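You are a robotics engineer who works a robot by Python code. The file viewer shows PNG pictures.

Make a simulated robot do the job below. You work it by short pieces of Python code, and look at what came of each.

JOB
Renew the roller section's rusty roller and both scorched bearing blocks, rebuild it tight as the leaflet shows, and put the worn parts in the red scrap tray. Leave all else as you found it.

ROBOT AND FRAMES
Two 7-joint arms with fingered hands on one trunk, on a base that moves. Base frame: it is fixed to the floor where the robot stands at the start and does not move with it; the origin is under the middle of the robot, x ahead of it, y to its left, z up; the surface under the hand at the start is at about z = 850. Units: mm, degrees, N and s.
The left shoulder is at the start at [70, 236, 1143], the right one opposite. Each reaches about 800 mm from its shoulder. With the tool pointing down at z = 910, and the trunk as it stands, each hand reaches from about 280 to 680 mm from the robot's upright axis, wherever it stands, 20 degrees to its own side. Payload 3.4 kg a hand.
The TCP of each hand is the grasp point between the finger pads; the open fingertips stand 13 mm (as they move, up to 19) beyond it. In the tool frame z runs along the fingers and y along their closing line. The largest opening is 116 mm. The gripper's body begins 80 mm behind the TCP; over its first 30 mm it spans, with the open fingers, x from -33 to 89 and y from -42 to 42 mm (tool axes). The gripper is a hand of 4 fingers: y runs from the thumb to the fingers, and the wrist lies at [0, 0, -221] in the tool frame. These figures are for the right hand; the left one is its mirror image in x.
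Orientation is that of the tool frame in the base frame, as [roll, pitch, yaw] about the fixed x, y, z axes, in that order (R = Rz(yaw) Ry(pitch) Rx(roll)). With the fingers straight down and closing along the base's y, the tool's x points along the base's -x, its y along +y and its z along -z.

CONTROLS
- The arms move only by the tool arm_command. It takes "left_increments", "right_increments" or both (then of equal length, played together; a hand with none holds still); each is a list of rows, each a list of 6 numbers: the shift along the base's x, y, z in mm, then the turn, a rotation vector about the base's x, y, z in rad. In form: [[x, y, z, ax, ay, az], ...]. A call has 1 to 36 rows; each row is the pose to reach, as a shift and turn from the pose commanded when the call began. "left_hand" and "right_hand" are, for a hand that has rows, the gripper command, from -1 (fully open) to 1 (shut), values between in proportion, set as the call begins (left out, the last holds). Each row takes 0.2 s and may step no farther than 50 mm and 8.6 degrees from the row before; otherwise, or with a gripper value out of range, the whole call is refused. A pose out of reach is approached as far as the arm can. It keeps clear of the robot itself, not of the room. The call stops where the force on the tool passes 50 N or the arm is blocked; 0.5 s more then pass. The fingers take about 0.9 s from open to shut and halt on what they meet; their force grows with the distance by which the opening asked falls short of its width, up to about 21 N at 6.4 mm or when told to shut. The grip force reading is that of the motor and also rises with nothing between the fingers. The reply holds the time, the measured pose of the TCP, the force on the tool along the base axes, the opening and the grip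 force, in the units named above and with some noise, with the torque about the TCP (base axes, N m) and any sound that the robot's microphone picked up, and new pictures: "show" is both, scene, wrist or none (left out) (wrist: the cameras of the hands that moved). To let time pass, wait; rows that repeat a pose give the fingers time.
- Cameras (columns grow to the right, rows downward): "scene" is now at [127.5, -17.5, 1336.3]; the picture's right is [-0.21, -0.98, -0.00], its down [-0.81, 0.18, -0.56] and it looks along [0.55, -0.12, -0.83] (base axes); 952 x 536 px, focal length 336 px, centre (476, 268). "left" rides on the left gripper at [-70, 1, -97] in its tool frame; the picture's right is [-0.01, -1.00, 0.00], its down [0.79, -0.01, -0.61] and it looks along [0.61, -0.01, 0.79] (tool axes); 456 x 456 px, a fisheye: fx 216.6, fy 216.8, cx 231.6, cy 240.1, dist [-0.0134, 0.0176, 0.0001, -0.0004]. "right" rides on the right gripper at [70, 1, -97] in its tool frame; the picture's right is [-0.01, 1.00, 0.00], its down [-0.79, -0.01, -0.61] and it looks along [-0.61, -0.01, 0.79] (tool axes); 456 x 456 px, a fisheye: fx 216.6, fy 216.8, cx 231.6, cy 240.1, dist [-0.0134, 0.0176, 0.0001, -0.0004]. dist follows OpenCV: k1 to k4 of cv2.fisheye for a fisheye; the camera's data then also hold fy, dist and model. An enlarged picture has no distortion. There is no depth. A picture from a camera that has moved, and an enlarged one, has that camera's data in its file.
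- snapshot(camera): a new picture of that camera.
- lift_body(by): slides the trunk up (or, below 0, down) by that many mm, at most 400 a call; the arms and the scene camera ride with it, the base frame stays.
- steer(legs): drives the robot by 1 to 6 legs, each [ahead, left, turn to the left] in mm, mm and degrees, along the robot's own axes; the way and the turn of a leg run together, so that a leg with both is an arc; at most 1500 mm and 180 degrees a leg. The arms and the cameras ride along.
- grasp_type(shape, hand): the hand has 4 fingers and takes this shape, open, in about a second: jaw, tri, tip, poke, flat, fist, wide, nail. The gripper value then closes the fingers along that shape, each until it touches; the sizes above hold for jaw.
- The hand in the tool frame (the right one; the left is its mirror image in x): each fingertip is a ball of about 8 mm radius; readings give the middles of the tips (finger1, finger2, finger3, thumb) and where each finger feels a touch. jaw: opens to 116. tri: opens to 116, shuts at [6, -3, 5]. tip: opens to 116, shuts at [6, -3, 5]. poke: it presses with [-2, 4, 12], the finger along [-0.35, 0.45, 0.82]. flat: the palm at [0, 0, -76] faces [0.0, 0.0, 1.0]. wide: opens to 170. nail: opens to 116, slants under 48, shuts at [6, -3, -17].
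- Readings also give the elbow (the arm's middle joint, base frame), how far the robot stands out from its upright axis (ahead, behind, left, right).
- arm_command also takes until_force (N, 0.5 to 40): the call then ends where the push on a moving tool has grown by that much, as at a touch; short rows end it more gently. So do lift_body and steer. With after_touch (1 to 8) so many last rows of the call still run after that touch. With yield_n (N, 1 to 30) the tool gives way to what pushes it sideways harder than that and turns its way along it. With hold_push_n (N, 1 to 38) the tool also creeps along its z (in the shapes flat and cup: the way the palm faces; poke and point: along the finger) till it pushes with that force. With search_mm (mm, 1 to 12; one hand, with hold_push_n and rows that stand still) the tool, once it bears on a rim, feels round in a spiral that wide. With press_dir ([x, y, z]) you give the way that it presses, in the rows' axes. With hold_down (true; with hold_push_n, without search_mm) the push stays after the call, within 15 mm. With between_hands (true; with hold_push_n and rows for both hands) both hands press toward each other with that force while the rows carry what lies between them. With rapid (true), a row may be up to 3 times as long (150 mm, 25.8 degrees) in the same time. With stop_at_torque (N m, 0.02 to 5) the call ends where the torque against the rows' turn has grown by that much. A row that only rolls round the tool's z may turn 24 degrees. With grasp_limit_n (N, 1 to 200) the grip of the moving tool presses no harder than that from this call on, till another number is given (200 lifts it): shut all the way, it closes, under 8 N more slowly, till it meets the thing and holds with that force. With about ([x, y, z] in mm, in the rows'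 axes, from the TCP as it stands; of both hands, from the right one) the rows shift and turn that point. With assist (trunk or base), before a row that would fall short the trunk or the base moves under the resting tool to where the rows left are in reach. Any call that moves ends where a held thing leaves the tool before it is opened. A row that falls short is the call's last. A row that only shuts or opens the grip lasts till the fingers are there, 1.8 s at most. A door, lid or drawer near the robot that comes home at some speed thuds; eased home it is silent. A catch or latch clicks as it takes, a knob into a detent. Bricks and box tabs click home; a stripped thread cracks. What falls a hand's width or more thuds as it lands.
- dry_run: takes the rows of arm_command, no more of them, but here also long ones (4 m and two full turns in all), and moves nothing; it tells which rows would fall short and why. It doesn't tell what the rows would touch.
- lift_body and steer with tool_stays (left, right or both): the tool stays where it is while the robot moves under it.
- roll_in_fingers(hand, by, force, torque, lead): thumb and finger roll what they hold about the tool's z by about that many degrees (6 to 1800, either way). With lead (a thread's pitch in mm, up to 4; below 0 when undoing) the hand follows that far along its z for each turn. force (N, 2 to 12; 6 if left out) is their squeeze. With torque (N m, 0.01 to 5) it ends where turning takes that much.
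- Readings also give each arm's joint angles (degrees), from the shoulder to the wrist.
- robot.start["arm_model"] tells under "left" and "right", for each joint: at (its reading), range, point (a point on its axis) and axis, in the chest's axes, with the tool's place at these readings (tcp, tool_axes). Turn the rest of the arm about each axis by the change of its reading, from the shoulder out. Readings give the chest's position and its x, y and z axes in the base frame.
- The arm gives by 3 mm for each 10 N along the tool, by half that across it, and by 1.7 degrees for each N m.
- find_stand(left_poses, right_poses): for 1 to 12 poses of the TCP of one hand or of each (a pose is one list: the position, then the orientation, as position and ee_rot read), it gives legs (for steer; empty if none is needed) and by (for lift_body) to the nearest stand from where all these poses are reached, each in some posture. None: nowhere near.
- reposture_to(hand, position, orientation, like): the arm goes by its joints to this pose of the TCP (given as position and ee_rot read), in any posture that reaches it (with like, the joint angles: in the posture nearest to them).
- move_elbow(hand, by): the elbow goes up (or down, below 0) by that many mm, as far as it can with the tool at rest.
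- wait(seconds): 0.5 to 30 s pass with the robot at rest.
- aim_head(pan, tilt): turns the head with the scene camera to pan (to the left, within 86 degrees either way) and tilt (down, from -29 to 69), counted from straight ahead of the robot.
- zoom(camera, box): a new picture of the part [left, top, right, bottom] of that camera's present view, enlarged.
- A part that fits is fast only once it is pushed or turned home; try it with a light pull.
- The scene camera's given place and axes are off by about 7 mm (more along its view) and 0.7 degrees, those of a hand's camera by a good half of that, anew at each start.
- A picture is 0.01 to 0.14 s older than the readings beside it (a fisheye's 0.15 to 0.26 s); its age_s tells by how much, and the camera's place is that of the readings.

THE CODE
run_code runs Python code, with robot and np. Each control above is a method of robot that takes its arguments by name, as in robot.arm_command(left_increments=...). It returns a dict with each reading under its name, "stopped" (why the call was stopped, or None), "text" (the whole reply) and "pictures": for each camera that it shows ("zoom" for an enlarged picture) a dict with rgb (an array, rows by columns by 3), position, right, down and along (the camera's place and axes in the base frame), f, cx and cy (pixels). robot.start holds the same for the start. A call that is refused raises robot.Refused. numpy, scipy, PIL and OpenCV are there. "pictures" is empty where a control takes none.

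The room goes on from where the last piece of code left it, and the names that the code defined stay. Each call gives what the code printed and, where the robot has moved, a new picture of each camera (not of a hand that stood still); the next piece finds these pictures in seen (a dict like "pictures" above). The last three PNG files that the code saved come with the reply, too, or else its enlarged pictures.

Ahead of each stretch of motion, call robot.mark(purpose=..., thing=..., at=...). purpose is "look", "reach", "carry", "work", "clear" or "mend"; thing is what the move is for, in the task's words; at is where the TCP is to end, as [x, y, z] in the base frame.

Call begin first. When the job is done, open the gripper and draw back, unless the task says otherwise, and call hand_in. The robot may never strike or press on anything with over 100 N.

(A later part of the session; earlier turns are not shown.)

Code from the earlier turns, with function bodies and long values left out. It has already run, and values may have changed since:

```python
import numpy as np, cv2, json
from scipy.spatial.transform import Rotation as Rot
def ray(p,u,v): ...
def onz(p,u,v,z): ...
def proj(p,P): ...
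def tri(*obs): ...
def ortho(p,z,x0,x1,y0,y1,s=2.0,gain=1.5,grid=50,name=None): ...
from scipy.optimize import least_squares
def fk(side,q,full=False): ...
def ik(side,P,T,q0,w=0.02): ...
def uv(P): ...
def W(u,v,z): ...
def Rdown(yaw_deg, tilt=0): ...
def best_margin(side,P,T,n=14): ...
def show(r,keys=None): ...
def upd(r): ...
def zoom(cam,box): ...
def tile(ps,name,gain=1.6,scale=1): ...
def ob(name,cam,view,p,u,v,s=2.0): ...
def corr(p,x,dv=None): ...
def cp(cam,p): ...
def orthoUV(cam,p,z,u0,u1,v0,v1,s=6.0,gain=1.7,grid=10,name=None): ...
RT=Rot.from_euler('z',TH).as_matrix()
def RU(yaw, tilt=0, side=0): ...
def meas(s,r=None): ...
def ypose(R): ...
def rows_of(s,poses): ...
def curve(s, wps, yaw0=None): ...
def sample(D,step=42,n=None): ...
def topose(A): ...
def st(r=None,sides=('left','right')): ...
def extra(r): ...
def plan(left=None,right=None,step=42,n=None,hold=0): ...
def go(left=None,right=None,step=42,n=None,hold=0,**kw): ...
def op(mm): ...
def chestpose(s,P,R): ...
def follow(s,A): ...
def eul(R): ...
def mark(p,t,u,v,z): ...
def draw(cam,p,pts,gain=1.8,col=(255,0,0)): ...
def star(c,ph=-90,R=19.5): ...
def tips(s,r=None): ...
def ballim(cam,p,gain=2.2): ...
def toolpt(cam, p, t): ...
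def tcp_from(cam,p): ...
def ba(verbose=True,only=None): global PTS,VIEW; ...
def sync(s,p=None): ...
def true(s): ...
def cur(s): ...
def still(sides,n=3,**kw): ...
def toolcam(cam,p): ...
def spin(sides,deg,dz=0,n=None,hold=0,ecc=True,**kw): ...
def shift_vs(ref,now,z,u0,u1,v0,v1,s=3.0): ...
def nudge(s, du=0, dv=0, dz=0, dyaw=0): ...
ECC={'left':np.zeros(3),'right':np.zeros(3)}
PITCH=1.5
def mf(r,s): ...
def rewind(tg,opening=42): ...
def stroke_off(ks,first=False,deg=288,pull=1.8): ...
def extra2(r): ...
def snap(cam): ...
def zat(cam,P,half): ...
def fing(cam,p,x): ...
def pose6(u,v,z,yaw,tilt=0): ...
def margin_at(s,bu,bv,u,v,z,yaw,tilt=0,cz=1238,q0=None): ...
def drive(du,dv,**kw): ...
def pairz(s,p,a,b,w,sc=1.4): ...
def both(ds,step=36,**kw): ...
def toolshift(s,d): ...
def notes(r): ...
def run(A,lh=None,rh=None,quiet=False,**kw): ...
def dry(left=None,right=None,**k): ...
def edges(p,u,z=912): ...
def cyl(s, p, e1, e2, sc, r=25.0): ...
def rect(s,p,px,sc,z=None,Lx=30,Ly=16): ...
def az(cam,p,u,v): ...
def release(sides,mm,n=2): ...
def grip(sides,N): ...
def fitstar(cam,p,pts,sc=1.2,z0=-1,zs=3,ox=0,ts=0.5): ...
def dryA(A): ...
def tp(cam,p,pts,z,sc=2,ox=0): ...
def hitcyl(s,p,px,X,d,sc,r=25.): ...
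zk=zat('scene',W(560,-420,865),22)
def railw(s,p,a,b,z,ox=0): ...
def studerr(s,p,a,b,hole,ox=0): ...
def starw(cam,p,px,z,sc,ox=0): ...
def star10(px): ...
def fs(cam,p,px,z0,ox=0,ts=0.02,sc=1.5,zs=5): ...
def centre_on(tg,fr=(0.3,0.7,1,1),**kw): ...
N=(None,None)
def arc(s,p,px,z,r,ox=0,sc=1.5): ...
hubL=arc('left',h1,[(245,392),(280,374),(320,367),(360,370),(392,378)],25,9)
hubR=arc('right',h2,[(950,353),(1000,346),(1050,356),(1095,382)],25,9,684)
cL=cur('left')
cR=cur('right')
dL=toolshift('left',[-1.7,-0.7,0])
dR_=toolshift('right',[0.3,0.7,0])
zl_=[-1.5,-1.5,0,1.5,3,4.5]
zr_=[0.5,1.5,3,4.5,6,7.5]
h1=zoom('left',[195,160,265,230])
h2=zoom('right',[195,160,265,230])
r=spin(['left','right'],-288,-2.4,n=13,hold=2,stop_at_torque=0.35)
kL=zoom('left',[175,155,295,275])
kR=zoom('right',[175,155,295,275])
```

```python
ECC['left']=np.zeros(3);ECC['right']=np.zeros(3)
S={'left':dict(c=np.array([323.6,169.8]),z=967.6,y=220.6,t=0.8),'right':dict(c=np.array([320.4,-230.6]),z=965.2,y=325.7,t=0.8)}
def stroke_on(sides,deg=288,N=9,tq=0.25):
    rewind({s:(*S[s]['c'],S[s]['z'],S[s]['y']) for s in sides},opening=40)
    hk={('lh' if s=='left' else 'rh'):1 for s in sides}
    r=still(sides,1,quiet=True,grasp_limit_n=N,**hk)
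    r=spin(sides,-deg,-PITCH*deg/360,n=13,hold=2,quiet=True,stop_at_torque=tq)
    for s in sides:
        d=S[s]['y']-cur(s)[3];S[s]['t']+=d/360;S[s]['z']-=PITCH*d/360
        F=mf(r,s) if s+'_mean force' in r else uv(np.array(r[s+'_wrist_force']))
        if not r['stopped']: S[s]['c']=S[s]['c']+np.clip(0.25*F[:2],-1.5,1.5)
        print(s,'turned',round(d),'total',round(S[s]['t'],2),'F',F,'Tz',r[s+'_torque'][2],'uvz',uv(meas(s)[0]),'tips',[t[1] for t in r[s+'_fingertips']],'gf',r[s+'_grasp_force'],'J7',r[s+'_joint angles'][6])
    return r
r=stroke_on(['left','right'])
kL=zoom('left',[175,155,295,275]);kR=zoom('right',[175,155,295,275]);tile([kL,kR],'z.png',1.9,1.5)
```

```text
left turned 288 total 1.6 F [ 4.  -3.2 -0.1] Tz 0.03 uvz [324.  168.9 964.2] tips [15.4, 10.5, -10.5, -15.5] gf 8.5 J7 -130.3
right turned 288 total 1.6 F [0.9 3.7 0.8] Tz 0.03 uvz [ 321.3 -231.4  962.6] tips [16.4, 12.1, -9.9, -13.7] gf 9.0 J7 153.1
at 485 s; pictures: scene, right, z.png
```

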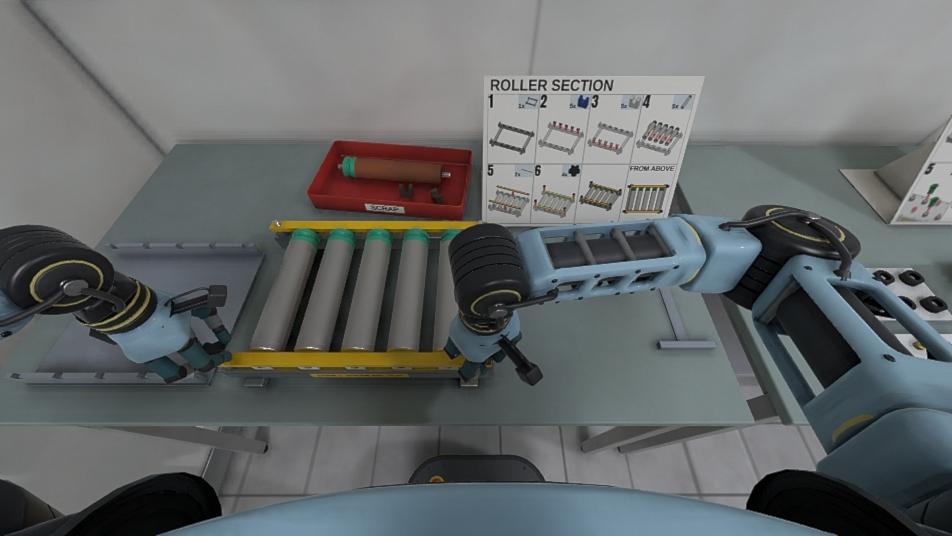

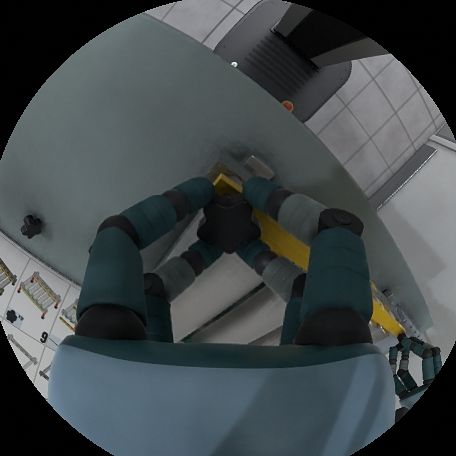

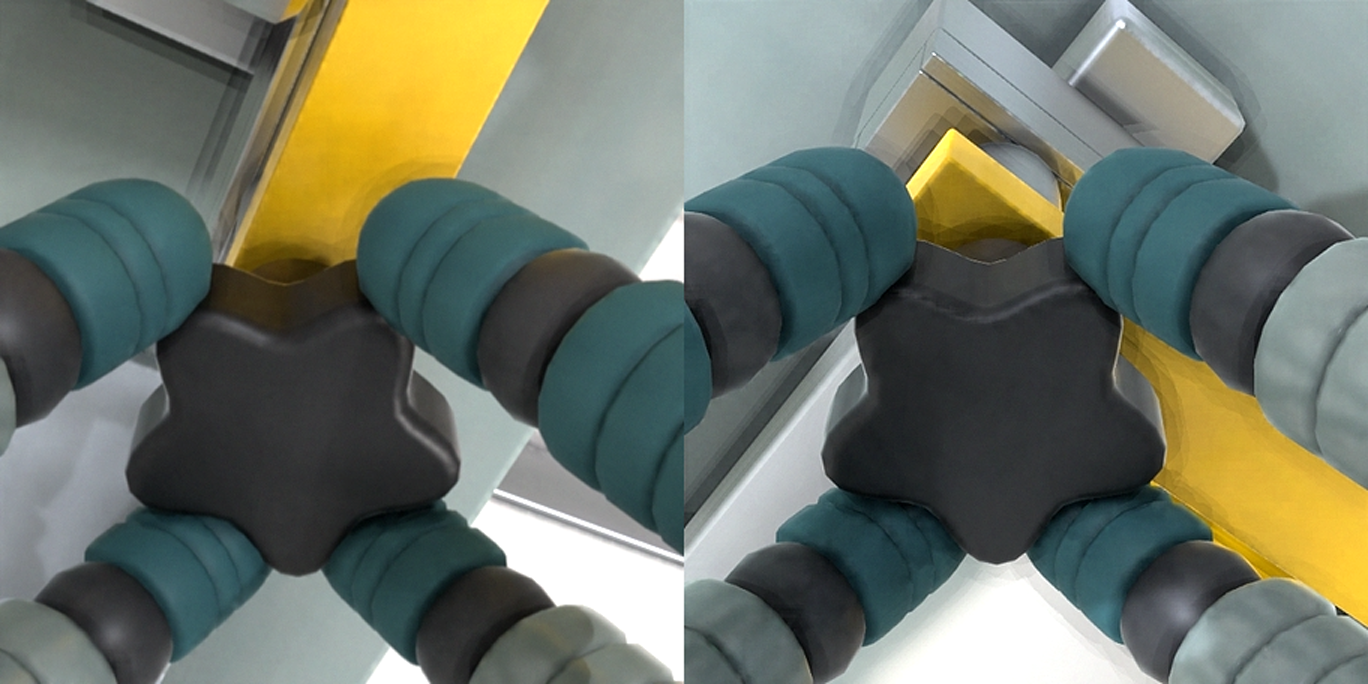

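```python
S['left']['z']+=0.5
for i in range(3):
    r=stroke_on(['left','right'])
    if r['stopped']: break
kL=zoom('left',[175,155,295,275]);kR=zoom('right',[175,155,295,275]);tile([kL,kR],'z.png',1.9,1.5)
```

```text
left turned 288 total 2.4 F [ 1.4 -0.5  0. ] Tz 0.03 uvz [325.3 169.7 964. ] tips [14.6, 9.3, -12.6, -16.6] gf 6.6 J7 -129.6
right turned 288 total 2.4 F [-0.7  2.7 -0. ] Tz 0.06 uvz [ 320.7 -230.4  962.7] tips [14.4, 10.6, -9.3, -15.6] gf 9.2 J7 153.3
left turned 288 total 3.2 F [-2.7  2.7 -0.6] Tz 0.03 uvz [323.2 170.1 962.8] tips [14.6, 6.5, -12.8, -17.2] gf 9.2 J7 -129.8
right turned 288 total 3.2 F [ 2.9 -1.4 -0.2] Tz 0.03 uvz [ 319.9 -229.5  960.1] tips [14.6, 12.0, -8.8, -13.6] gf 8.7 J7 153.2
left turned 288 total 4.0 F [-0.3  0.1  0.2] Tz 0.03 uvz [323.  169.8 961. ] tips [16.7, 8.7, -11.9, -15.8] gf 6.3 J7 -129.6
right turned 288 total 4.0 F [-1.5  0.9 -0. ] Tz 0.03 uvz [ 320.3 -230.1  960.4] tips [15.2, 10.6, -11.0, -14.8] gf 7.9 J7 152.8
at 516 s; pictures: scene, right, left, z.png
```

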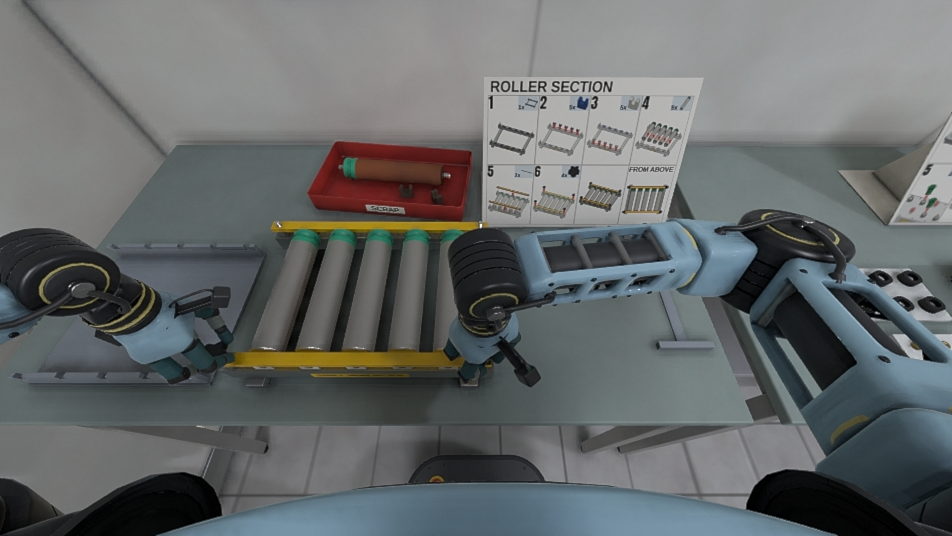

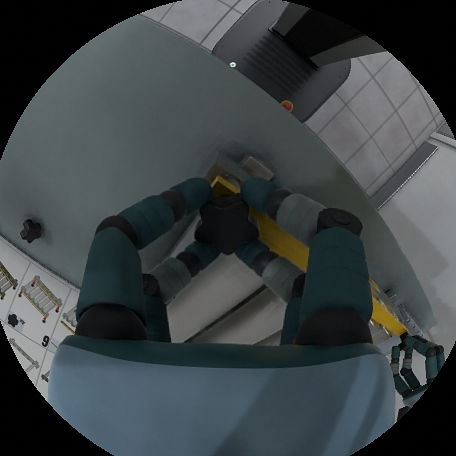

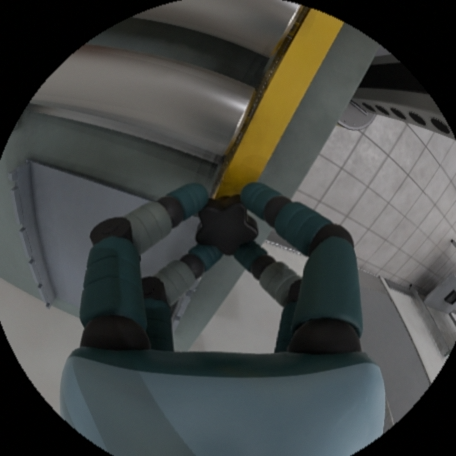

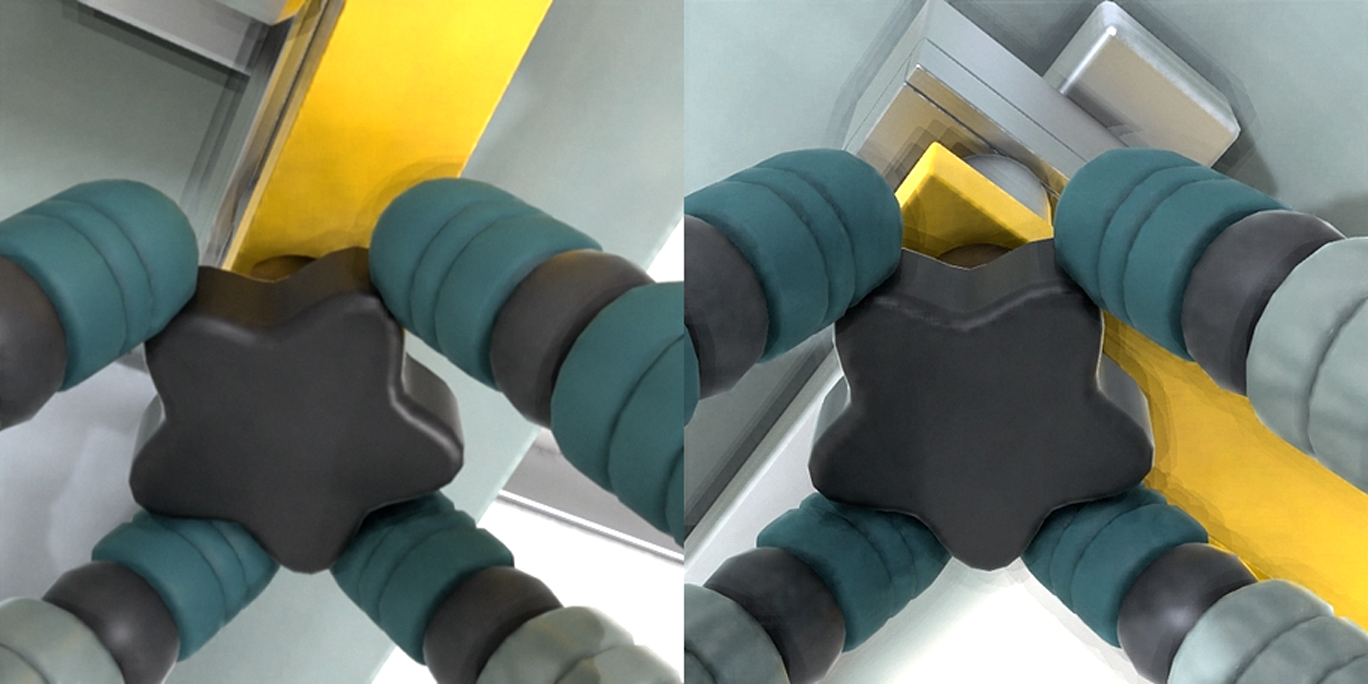

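```python
S['left']['y']=226;S['right']['y']=329.5
sides=['left','right']
rewind({s:(*S[s]['c'],S[s]['z'],S[s]['y']) for s in sides},opening=40)
r=still(sides,1,quiet=True,grasp_limit_n=16,lh=1,rh=1)
def turn_to(sides,deg,step=14,tq=0.25,hold=2):
    y0={s:cur(s)[3] for s in sides}
    r=spin(sides,-deg,-PITCH*deg/360,n=int(np.ceil(deg/step)),hold=hold,quiet=True,stop_at_torque=tq)
    for s in sides:
        d=y0[s]-cur(s)[3];S[s]['t']+=d/360;S[s]['z']-=PITCH*d/360
        print(s,'turned',round(d),'total',round(S[s]['t'],2),'F',uv(np.array(r[s+'_wrist_force'])),'Tz',r[s+'_torque'][2],'uvz',uv(meas(s)[0]),'yaw',cur(s)[3].round(1),'tips',[t[1] for t in r[s+'_fingertips']],'gf',r[s+'_grasp_force'],'J7',r[s+'_joint angles'][6])
    return r
r=turn_to(sides,288)
kL=zoom('left',[175,155,295,275]);kR=zoom('right',[175,155,295,275]);tile([kL,kR],'z.png',1.9,1.5)
```

```text
STOPPED: stopped in row 8 (right hand): the torque grew by the amount asked; the commanded pose is now the measured one
left turned 97 total 4.27 F [ 2.6  1.8 -0.1] Tz 0.08 uvz [325.  173.1 960.6] yaw 128.9 tips [5.0, 10.4, -9.1, -10.0] gf 15.6 J7 66.5
right turned 98 total 4.27 F [ 4.1  0.6 -0.4] Tz 0.08 uvz [ 323.7 -230.5  957.9] yaw 231.9 tips [10.8, 9.8, -9.0, -2.1] gf 15.8 J7 -39.2
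at 524 s; pictures: scene, right, left, z.png
```

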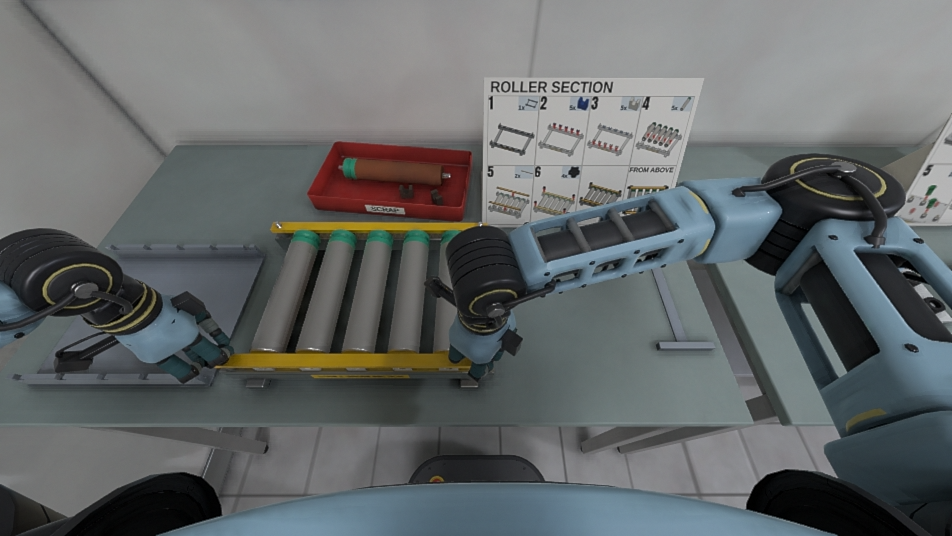

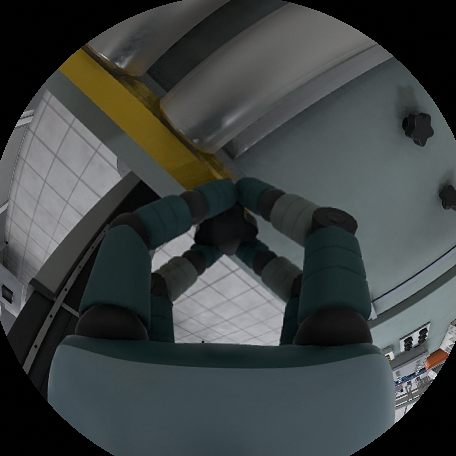

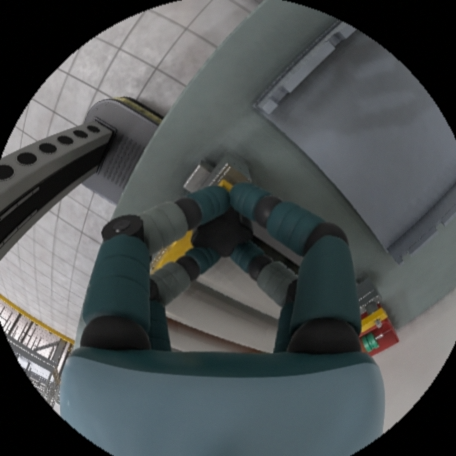

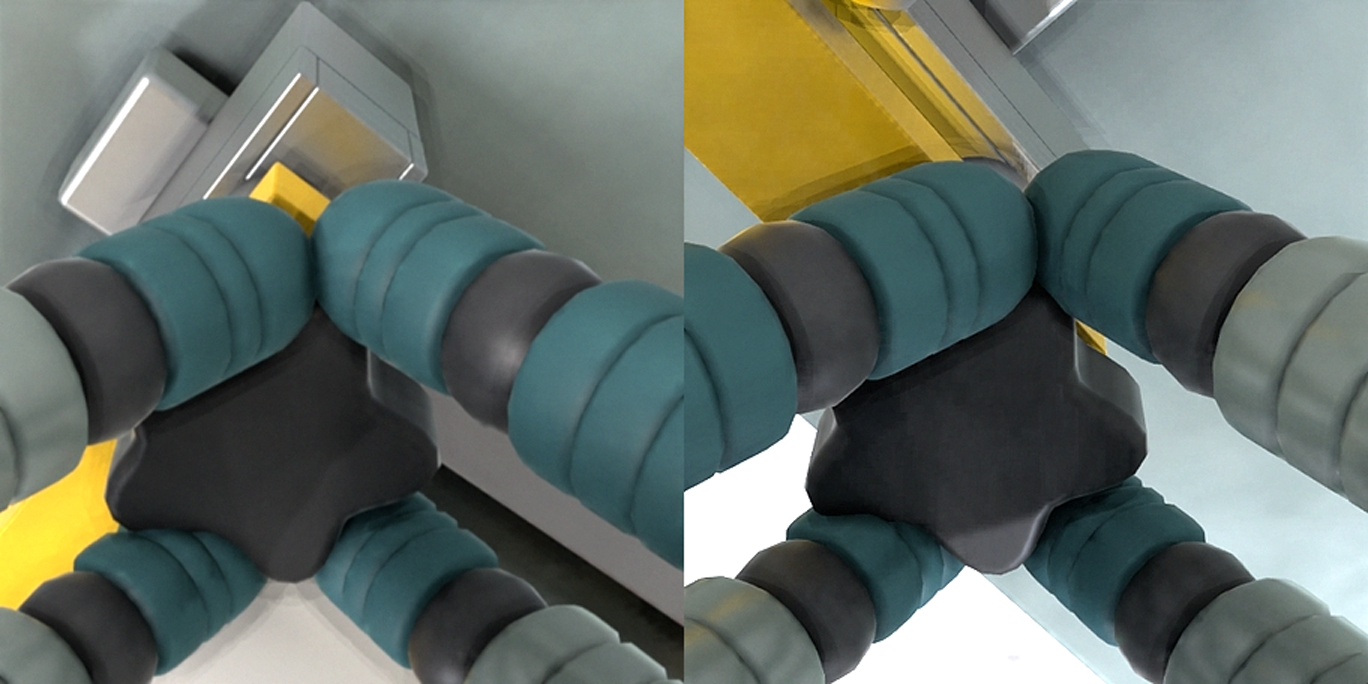

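```python
xL,aL=fs('left',kL,[(295,582),(215,532),(107,500),N,N,N,N,(375,392),(438,462),(345,520)],0,ts=0.01,zs=1.5)
xR,aR=fs('right',kR,[(1003,574),(925,524),(807,488),N,N,N,N,(1082,385),(1146,448),(1052,506)],-1,684,ts=0.01,zs=1.5)
print(cur('left'),cur('right'))
```

```text
left cost 15.7 pos [-1.1  3.  -2.3] tilt [0.1 0.6] phase err -9.2
right cost 20.0 pos [-0.8 -1.8 -1.4] tilt [-0.2 -0.3] phase err -8.6
[324.98681059 173.08446764 960.6        128.89961617  -0.1883884
   0.23347379] [ 323.65185594 -230.50511088  957.9         231.90188179   -0.29152199
   -0.53386986]
at 524 s; pictures: none, as the robot has not moved
```

```python
EV={'left':np.array([-12.2,0,0]),'right':np.array([12.2,0,0])}
def valley_pose(s,K,yaw,z):
    d=RT.T@RU(yaw)@EV[s];return np.array([K[0]-d[0],K[1]-d[1],z,yaw,0,0])
KK={}
A={}
for s,x,a in(('left',xL,aL),('right',xR,aR)):
    c=cur(s);KK[s]=(c[:3]+toolshift(s,x));e=valley_pose(s,KK[s],c[3]-a,KK[s][2]-0.3);print(s,KK[s],e)
    A[s]=np.array([c,c,c+(e-c)*0.5,e,e])
mark('work','NL and NR star knobs',*A['left'][-1,:3])
r=run(A,lh=op(44),rh=op(44))
kL=zoom('left',[175,145,295,265]);kR=zoom('right',[175,145,295,265]);tile([kL,kR],'z.png',1.9,1.5)
```

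```text
left [321.94538055 172.03486319 962.88400839] [331.02702225 163.8884662  962.58400839 138.10731999   0.
   0.        ]
right [ 321.79549186 -229.99204906  959.33672416] [ 315.78345509 -240.60785868  959.03672416  240.47588088    0.
    0.        ]
L uvz [328.1 162.2 961.6] ypr [138.1  -0.3   0.1] err [-2.9 -1.7 -1. ] F [-0.3 -0.3  0.6] T [-0.01  0.01  0.02] open 44.9 gf 0.1 q [ 70 104 -86 133 -97  76  78]
R uvz [ 314.8 -241.2  960.7] ypr [-119.6    0.3    0.1] err [-1.  -0.5  1.7] F [ 0.5 -0.1  0.7] T [-0.03  0.03 -0.03] open 44.0 gf 0.1 q [  84   22  -98  126 -101   84  -46]
at 527 s; pictures: scene, right, left, z.png
```

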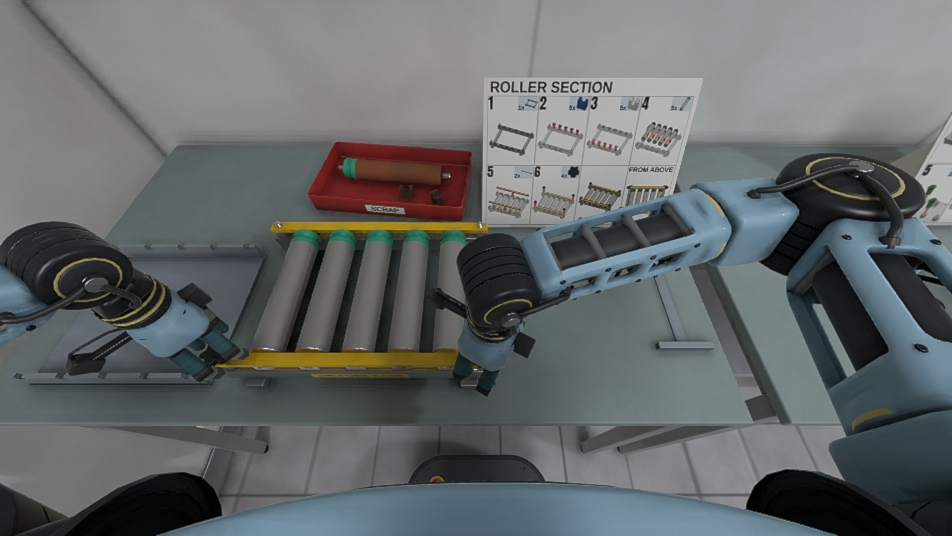

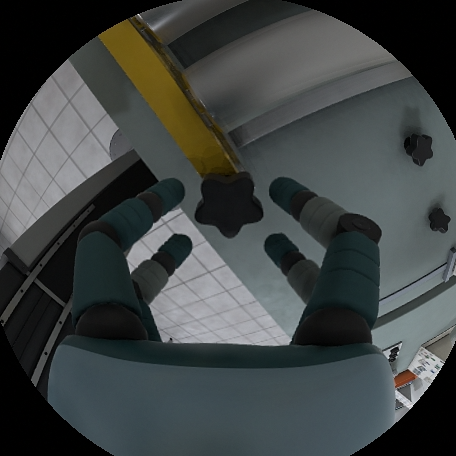

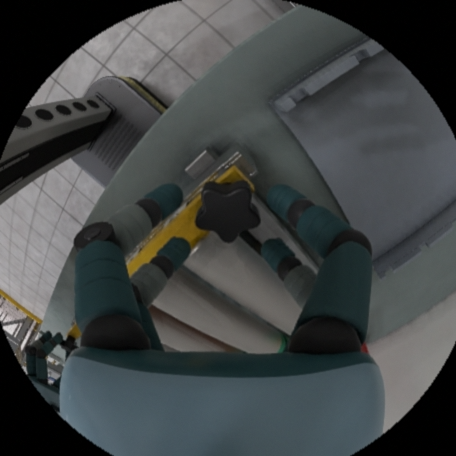

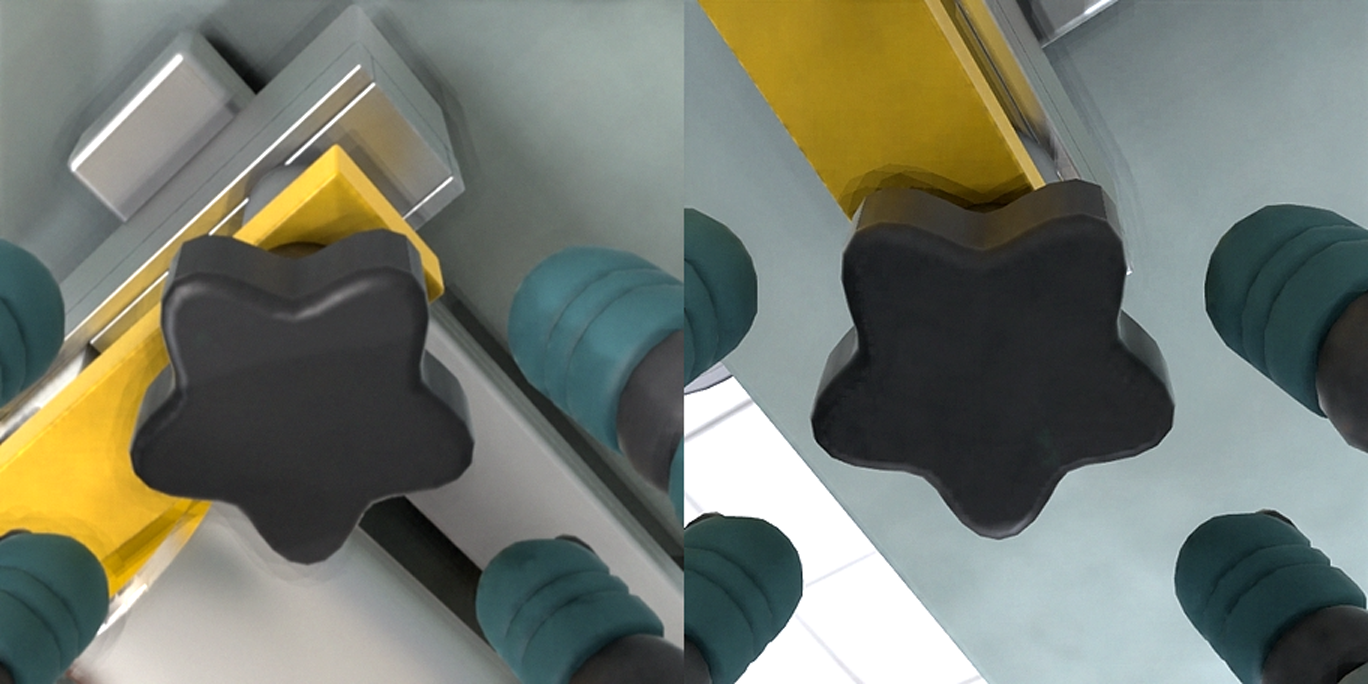

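```python
xL,aL=fs('left',kL,[(310,564),(238,503),(132,465),(174,378),(168,282),(295,304),(420,274),(422,372),(474,452),(372,502)],0,ts=0.01,zs=1.5)
xR,aR=fs('right',kR,[(1000,539),(926,474),(812,428),(857,340),(848,240),(982,255),(1118,228),(1120,330),(1174,413),(1066,470)],0,684,ts=0.01,zs=1.5)
PH={'NL':cur('left')[3]-aL,'NR':cur('right')[3]-aR};print(PH)
ECC['left']=np.r_[xL[:2],0];ECC['right']=np.r_[xR[:2],0]
r=grip(sides,18)
r=turn_to(sides,60,step=5,tq=0.5)
kL=zoom('left',[175,145,295,265]);kR=zoom('right',[175,145,295,265]);tile([kL,kR],'z.png',1.9,1.5)
```

```text
left cost 21.1 pos [-10.7  -0.9  -0.8] tilt [-0.2 -0.3] phase err -2.6
right cost 42.5 pos [12.4  0.6 -1.7] tilt [0.2 0.6] phase err -1.9
{'NL': np.float64(140.6606285565242), 'NR': np.float64(242.42520980957036)}
left gf 18.5 tips [[-18.4, 18.1, 3.4], [19.2, 4.2, 4.2], [19.3, -7.3, 3.8], [-18.0, -19.2, 4.1]] touch [[-18.4, 13.3, 4.1], None, None, [-19.7, -13.9, 4.0]]
right gf 7.9 tips [[19.0, 20.0, 5.3], [-18.9, 6.0, 4.5], [-19.4, -6.5, 3.3], [18.4, -17.6, 4.8]] touch [[16.4, 15.6, 5.3], None, None, [18.2, -12.2, 4.9]]
STOPPED: stopped in row 9 (right hand): the torque grew by the amount asked; the commanded pose is now the measured one
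left turned 39 total 4.38 F [-1.4  0.   0.1] Tz 0.22 uvz [321.6 160.3 961.3] yaw 99.1 tips [18.1, 4.2, -6.3, -17.4] gf 18.0 J7 39.5
right turned 39 total 4.38 F [-0.1  2.2  0.3] Tz 0.41 uvz [ 309.8 -232.4  959.5] yaw 201.8 tips [19.3, 5.5, -5.1, -17.9] gf 17.7 J7 -6.8
at 534 s; pictures: scene, right, left, z.png
```

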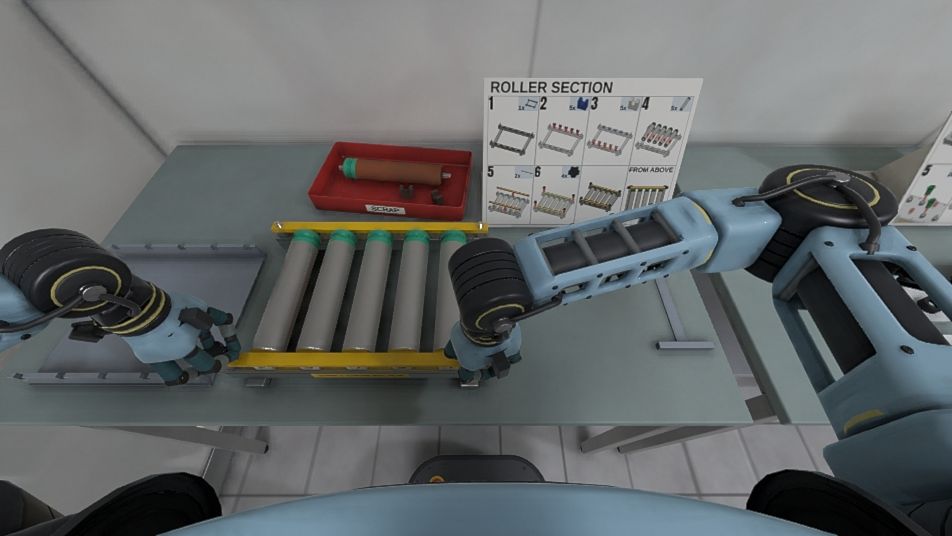

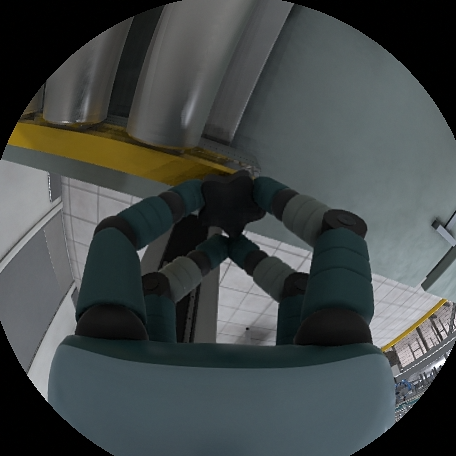

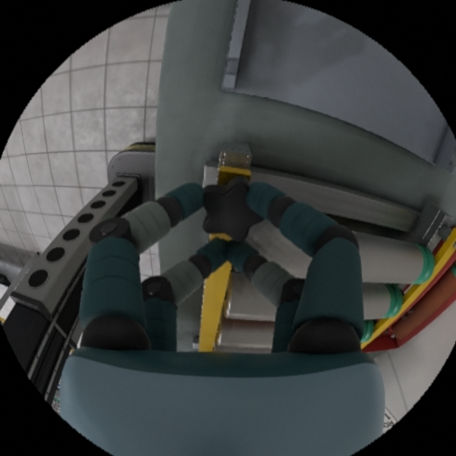

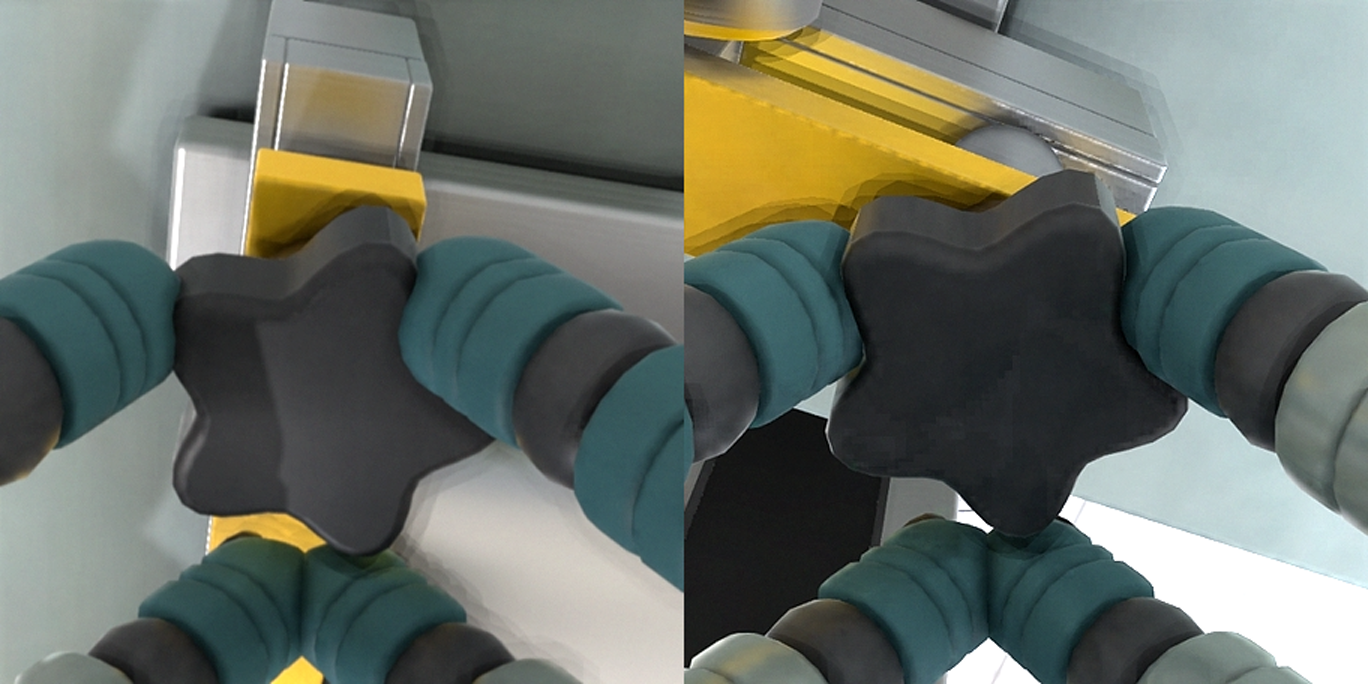

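```python
xL,aL=fs('left',kL,[(372,554),(288,514),(180,500),(197,415),N,(286,300),(405,252),N,N,(417,482)],0,ts=0.01,zs=1.5)
xR,aR=fs('right',kR,[(1033,538),(945,477),(834,455),(865,365),(851,245),(978,252),(1102,210),N,(1187,408),(1088,462)],-1,684,ts=0.01,zs=1.5)
print('turned',PH['NL']-(cur('left')[3]-aL),PH['NR']-(cur('right')[3]-aR))
```

```text
left cost 9.8 pos [-10.7  -3.5  -0.9] tilt [-0.1 -0.2] phase err -16.1
right cost 7.2 pos [12.2  1.6 -1.9] tilt [-0.  -0.2] phase err -8.3
turned 25.486709497857447 32.3683089543965
at 534 s; pictures: none, as the robot has not moved
```

```python
PH['NL']=cur('left')[3]-aL;PH['NR']=cur('right')[3]-aR
EV={'left':np.array([-13.8,0,0]),'right':np.array([13.2,0,0])}
c=cur('left');K=c[:3]+toolshift('left',xL);e=valley_pose('left',K,c[3]-aL+4,K[2]-0.3)
cR=cur('right')
r=run({'left':np.array([c,c,c+(e-c)*0.34,c+(e-c)*0.67,e,e]),'right':np.array([cR+[0,0,0,3,0,0]]*6)},lh=op(42),rh=op(44))
kL=zoom('left',[175,145,295,265]);kR=zoom('right',[175,145,295,265]);tile([kL,kR],'z.png',1.9,1.5)
```

```text
L uvz [329.8 157.4 962.2] ypr [118.9  -0.3   0.2] err [-0.4 -1.9  0.3] F [ 0.4  0.9 -0.6] T [-0.02 -0.03 -0.01] open 41.7 gf 0.0 q [ 66 104 -82 134 -97  76  60]
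R uvz [ 309.8 -232.4  959.3] ypr [-155.8    0.3   -0.3] err [ 0.   0.  -0.2] F [-0.   0.3 -0.9] T [0.02 0.01 0.02] open 44.5 gf 0.0 q [  82   21  -97  125 -102   87   -9]
at 536 s; pictures: scene, right, left, z.png
```

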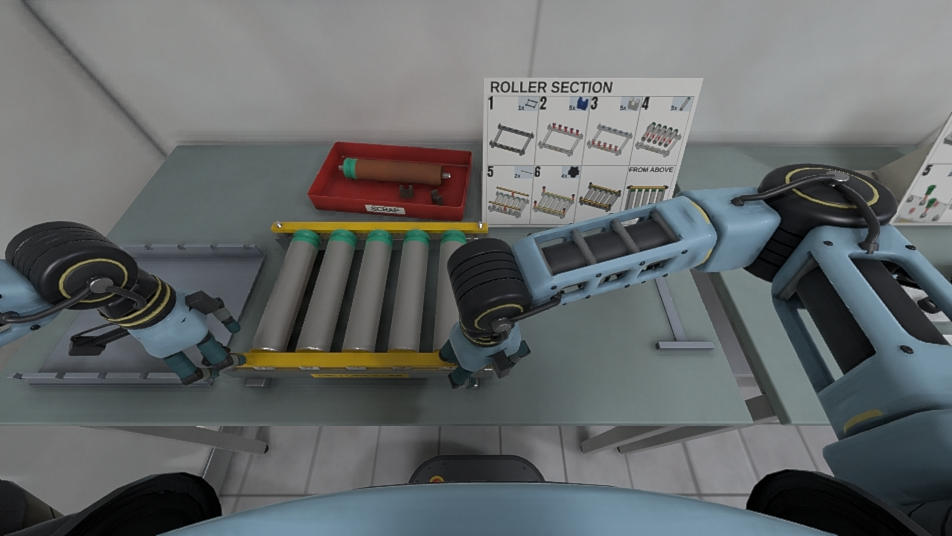

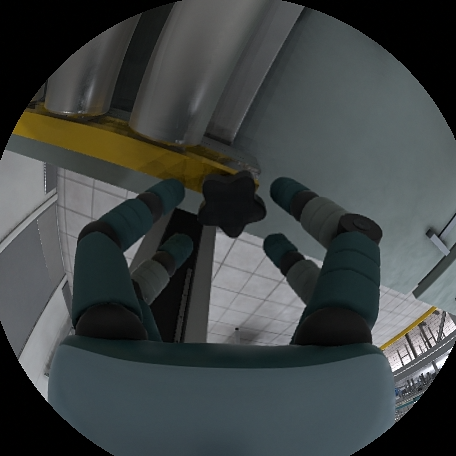

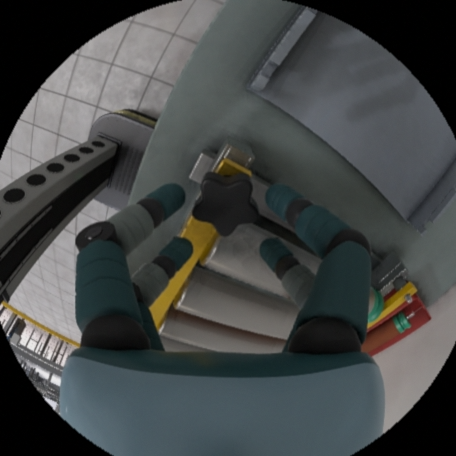

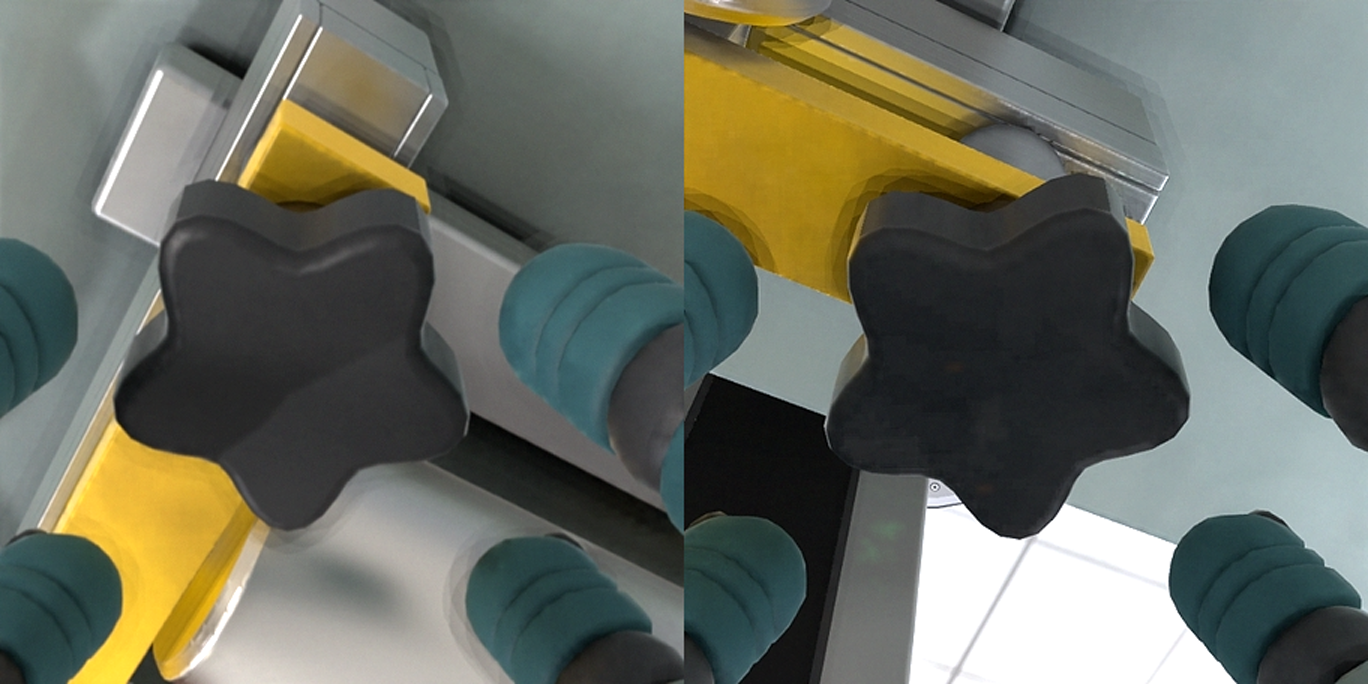

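```python
xL,aL=fs('left',kL,[(290,530),(218,460),(114,412),(167,330),(166,226),(300,256),(424,233),(421,335),(468,428),(358,471)],0,ts=0.01,zs=1.5)
xR,aR=fs('right',kR,[(1018,538),(937,476),(827,440),(864,348),(856,242),(985,250),(1114,214),(1129,320),(1190,412),(1083,466)],-1,684,ts=0.01,zs=1.5)
print('phase change since',PH['NL']-(cur('left')[3]-aL),PH['NR']-(cur('right')[3]-aR))
PH['NL']=cur('left')[3]-aL
ECC['left']=np.r_[xL[:2],0]
r=grip(['left'],18)
r=turn_to(['left'],36,step=4.5,tq=0.5)
kL=zoom('left',[175,145,295,265]);tile([kL],'z.png',1.9,1.5)
k3=zat('scene',W(520,-306,870),18);k4=zat('scene',W(560,-420,865),18);tile([k3,k4],'zs.png',1.9,0.8)
```

```text
left cost 21.7 pos [-15.4  -0.1  -0.9] tilt [ 0.  -0.3] phase err 1.8
right cost 18.1 pos [12.9  1.6 -2.6] tilt [0.1 0.1] phase err -5.1
phase change since -2.20589716699412 0.17634312703955857
left gf 18.1 tips [[-19.2, 17.5, 3.2], [18.8, 5.5, 3.7], [18.8, -4.2, 3.8], [-18.3, -18.6, 3.7]] touch [[-15.9, 14.3, 3.2], None, None, [-17.3, -14.1, 3.3]]
STOPPED: stopped in row 8 (left hand): the torque grew by the amount asked; the commanded pose is now the measured one
left turned 27 total 4.45 F [-0.9  3.4  0.5] Tz 0.28 uvz [323.1 158.4 962.4] yaw 92.5 tips [17.5, 5.5, -4.2, -18.0] gf 17.8 J7 33.2
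at 542 s; pictures: scene, left, z.png, zs.png
```

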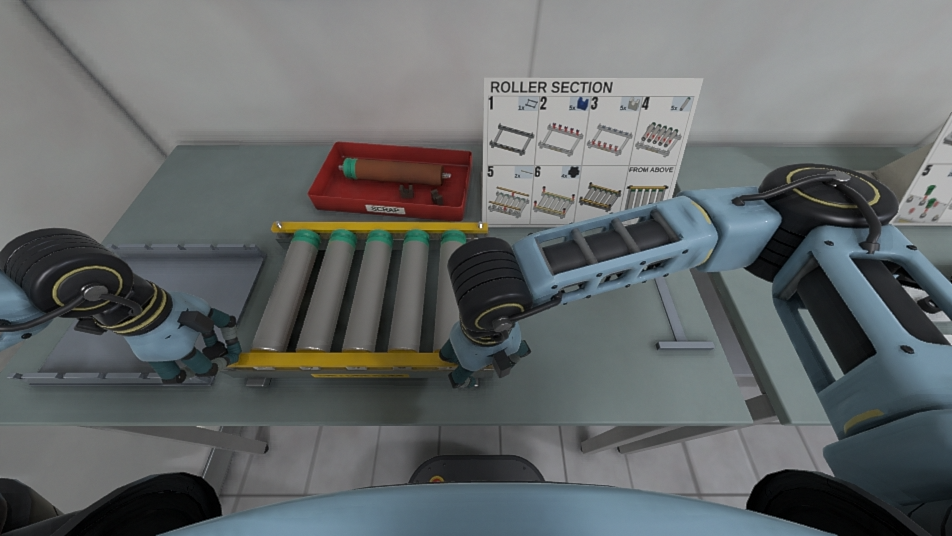

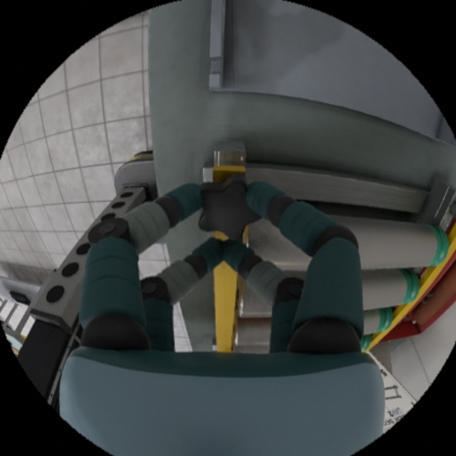

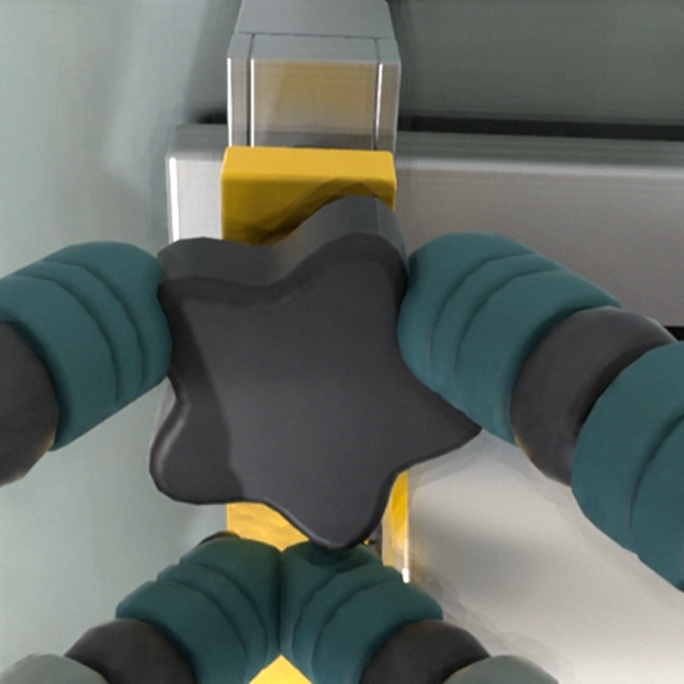

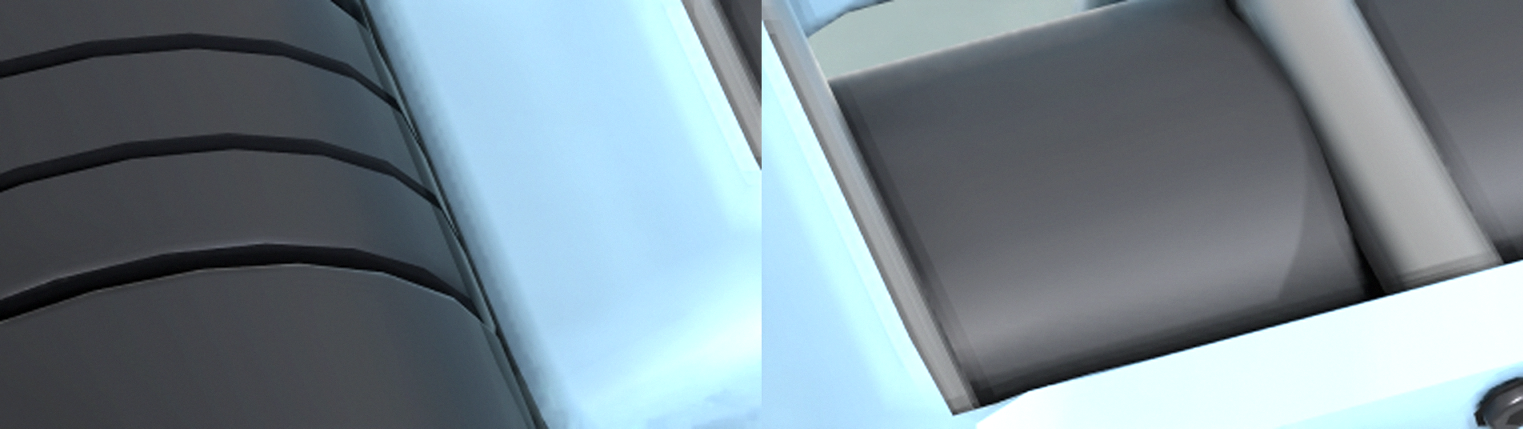

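```python
def fitw(obs,x0):
    def model(x,ks):
        R=Rot.from_rotvec([x[3],x[4],0]).as_matrix()
        return np.array([RT@(x[:3]+R@(np.array([np.cos(x[5]+np.radians(36*k)),np.sin(x[5]+np.radians(36*k)),0])*(18.8 if k%2==0 else 12.5))) for k in ks])
    def res(x):
        R=Rot.from_rotvec([x[3],x[4],0]).as_matrix();n=R[:,2]
        zc=26*n[2]+9*np.sqrt(max(1e-9,1-n[2]**2))+851   # resting on the hub's rim
        return np.r_[np.concatenate([(proj(cp(cam,p),model(x,[k for k,_,_ in pts]))-np.array([[a/sc,b/sc] for _,a,b in pts])).ravel()/3 for cam,p,pts,sc in obs]),(x[2]-zc+0.7)/0.5]
    best=None
    for ph in np.radians(np.arange(0,360,40)):
        s=least_squares(res,np.r_[x0,ph])
        if best is None or s.cost<best.cost: best=s
    x=best.x;R=Rot.from_rotvec([x[3],x[4],0]).as_matrix();n=R[:,2]
    print('cost',round(best.cost,1),'centre',x[:3].round(1),'normal',n.round(2),'tilt',np.degrees(np.arccos(n[2])).round(1),'dir',np.degrees(np.arctan2(n[1],n[0])).round(1))
    print(np.array([uv(p) for p in model(x,range(0,10,2))]));return x,n
pts=star10([(566,143),(527,195),(480,240),(495,290),(497,343),(548,320),(598,312),(605,250),(633,183),(593,178)])
xF,nF=fitw([('scene',zk,pts,1)],[560,-420,875,-0.9,0])
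```

```text
cost 15.2 centre [ 559.2 -431.9  871.8] normal [0.02 0.85 0.53] tilt 58.0 dir 88.6
[[ 577.1 -435.2  876.4]
 [ 570.1 -424.   858.7]
 [ 548.  -423.7  859.2]
 [ 541.4 -434.8  877.1]
 [ 559.4 -441.9  887.8]]
at 542 s; pictures: none, as the robot has not moved
```

```python
cL=cur('left');mark('clear','NL star knob',*cL[:3])
r=run({'left':np.array([cL+[0,0,0,2,0,0]]*3)},lh=op(42),quiet=True);print(r['left_opening'],r.get('left_touch'),r.get('right_touch'))
assert r.get('left_touch') is None and r['left_opening']>37
cL=cur('left');cR=cur('right')
Lw=[(cL[0]+2,cL[1],995,cL[3],0,0),(450,-70,1015,82,0,0),(516,-296,970,71,0,0),(519.5,-306,902,70.6,0,0)]
Rw=[(cR[0]+2,cR[1],995,cR[3],0,0),(440,-440,1010,240,0,0),(559,-560,960,270,0,0)]
if dry(left=Lw,right=Rw):
    mark('reach','FL star knob',519.5,-306,877)
    AL=plan(Lw,None,hold=1)['left'];AR=plan(None,Rw)['right'];print(len(AL),len(AR))
    AR=np.vstack([AR]+[AR[-1:]]*(len(AL)-len(AR)))
    r=run({'left':AL,'right':AR},lh=op(36),rh=op(40))
    kL=zoom('left',[175,155,295,275]);kR=zat('right',W(559,-440,872),30);tile([kL,kR],'z.png',1.9,1.5)
```

```text
43.1 None None
16 rows: ['every row is in reach']
17 12
L uvz [ 518.7 -304.8  900.1] ypr [70.2  0.3  0.1] err [-0.8  1.2 -1.9] F [ 0.2 -1.  -0.1] T [ 0.02 -0.02  0.01] open 36.1 gf 0.0 q [  72   -6  -87   56 -108   84   43]
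R uvz [ 560.5 -559.3  959.2] ypr [-90.5  -0.1   0.1] err [ 1.5  0.7 -0.8] F [-1.1  0.4  0.8] T [ 0.   -0.01 -0.01] open 38.7 gf 0.1 q [  82   55  -90   81  -94   83 -152]
at 548 s; pictures: scene, right, left, z.png
```

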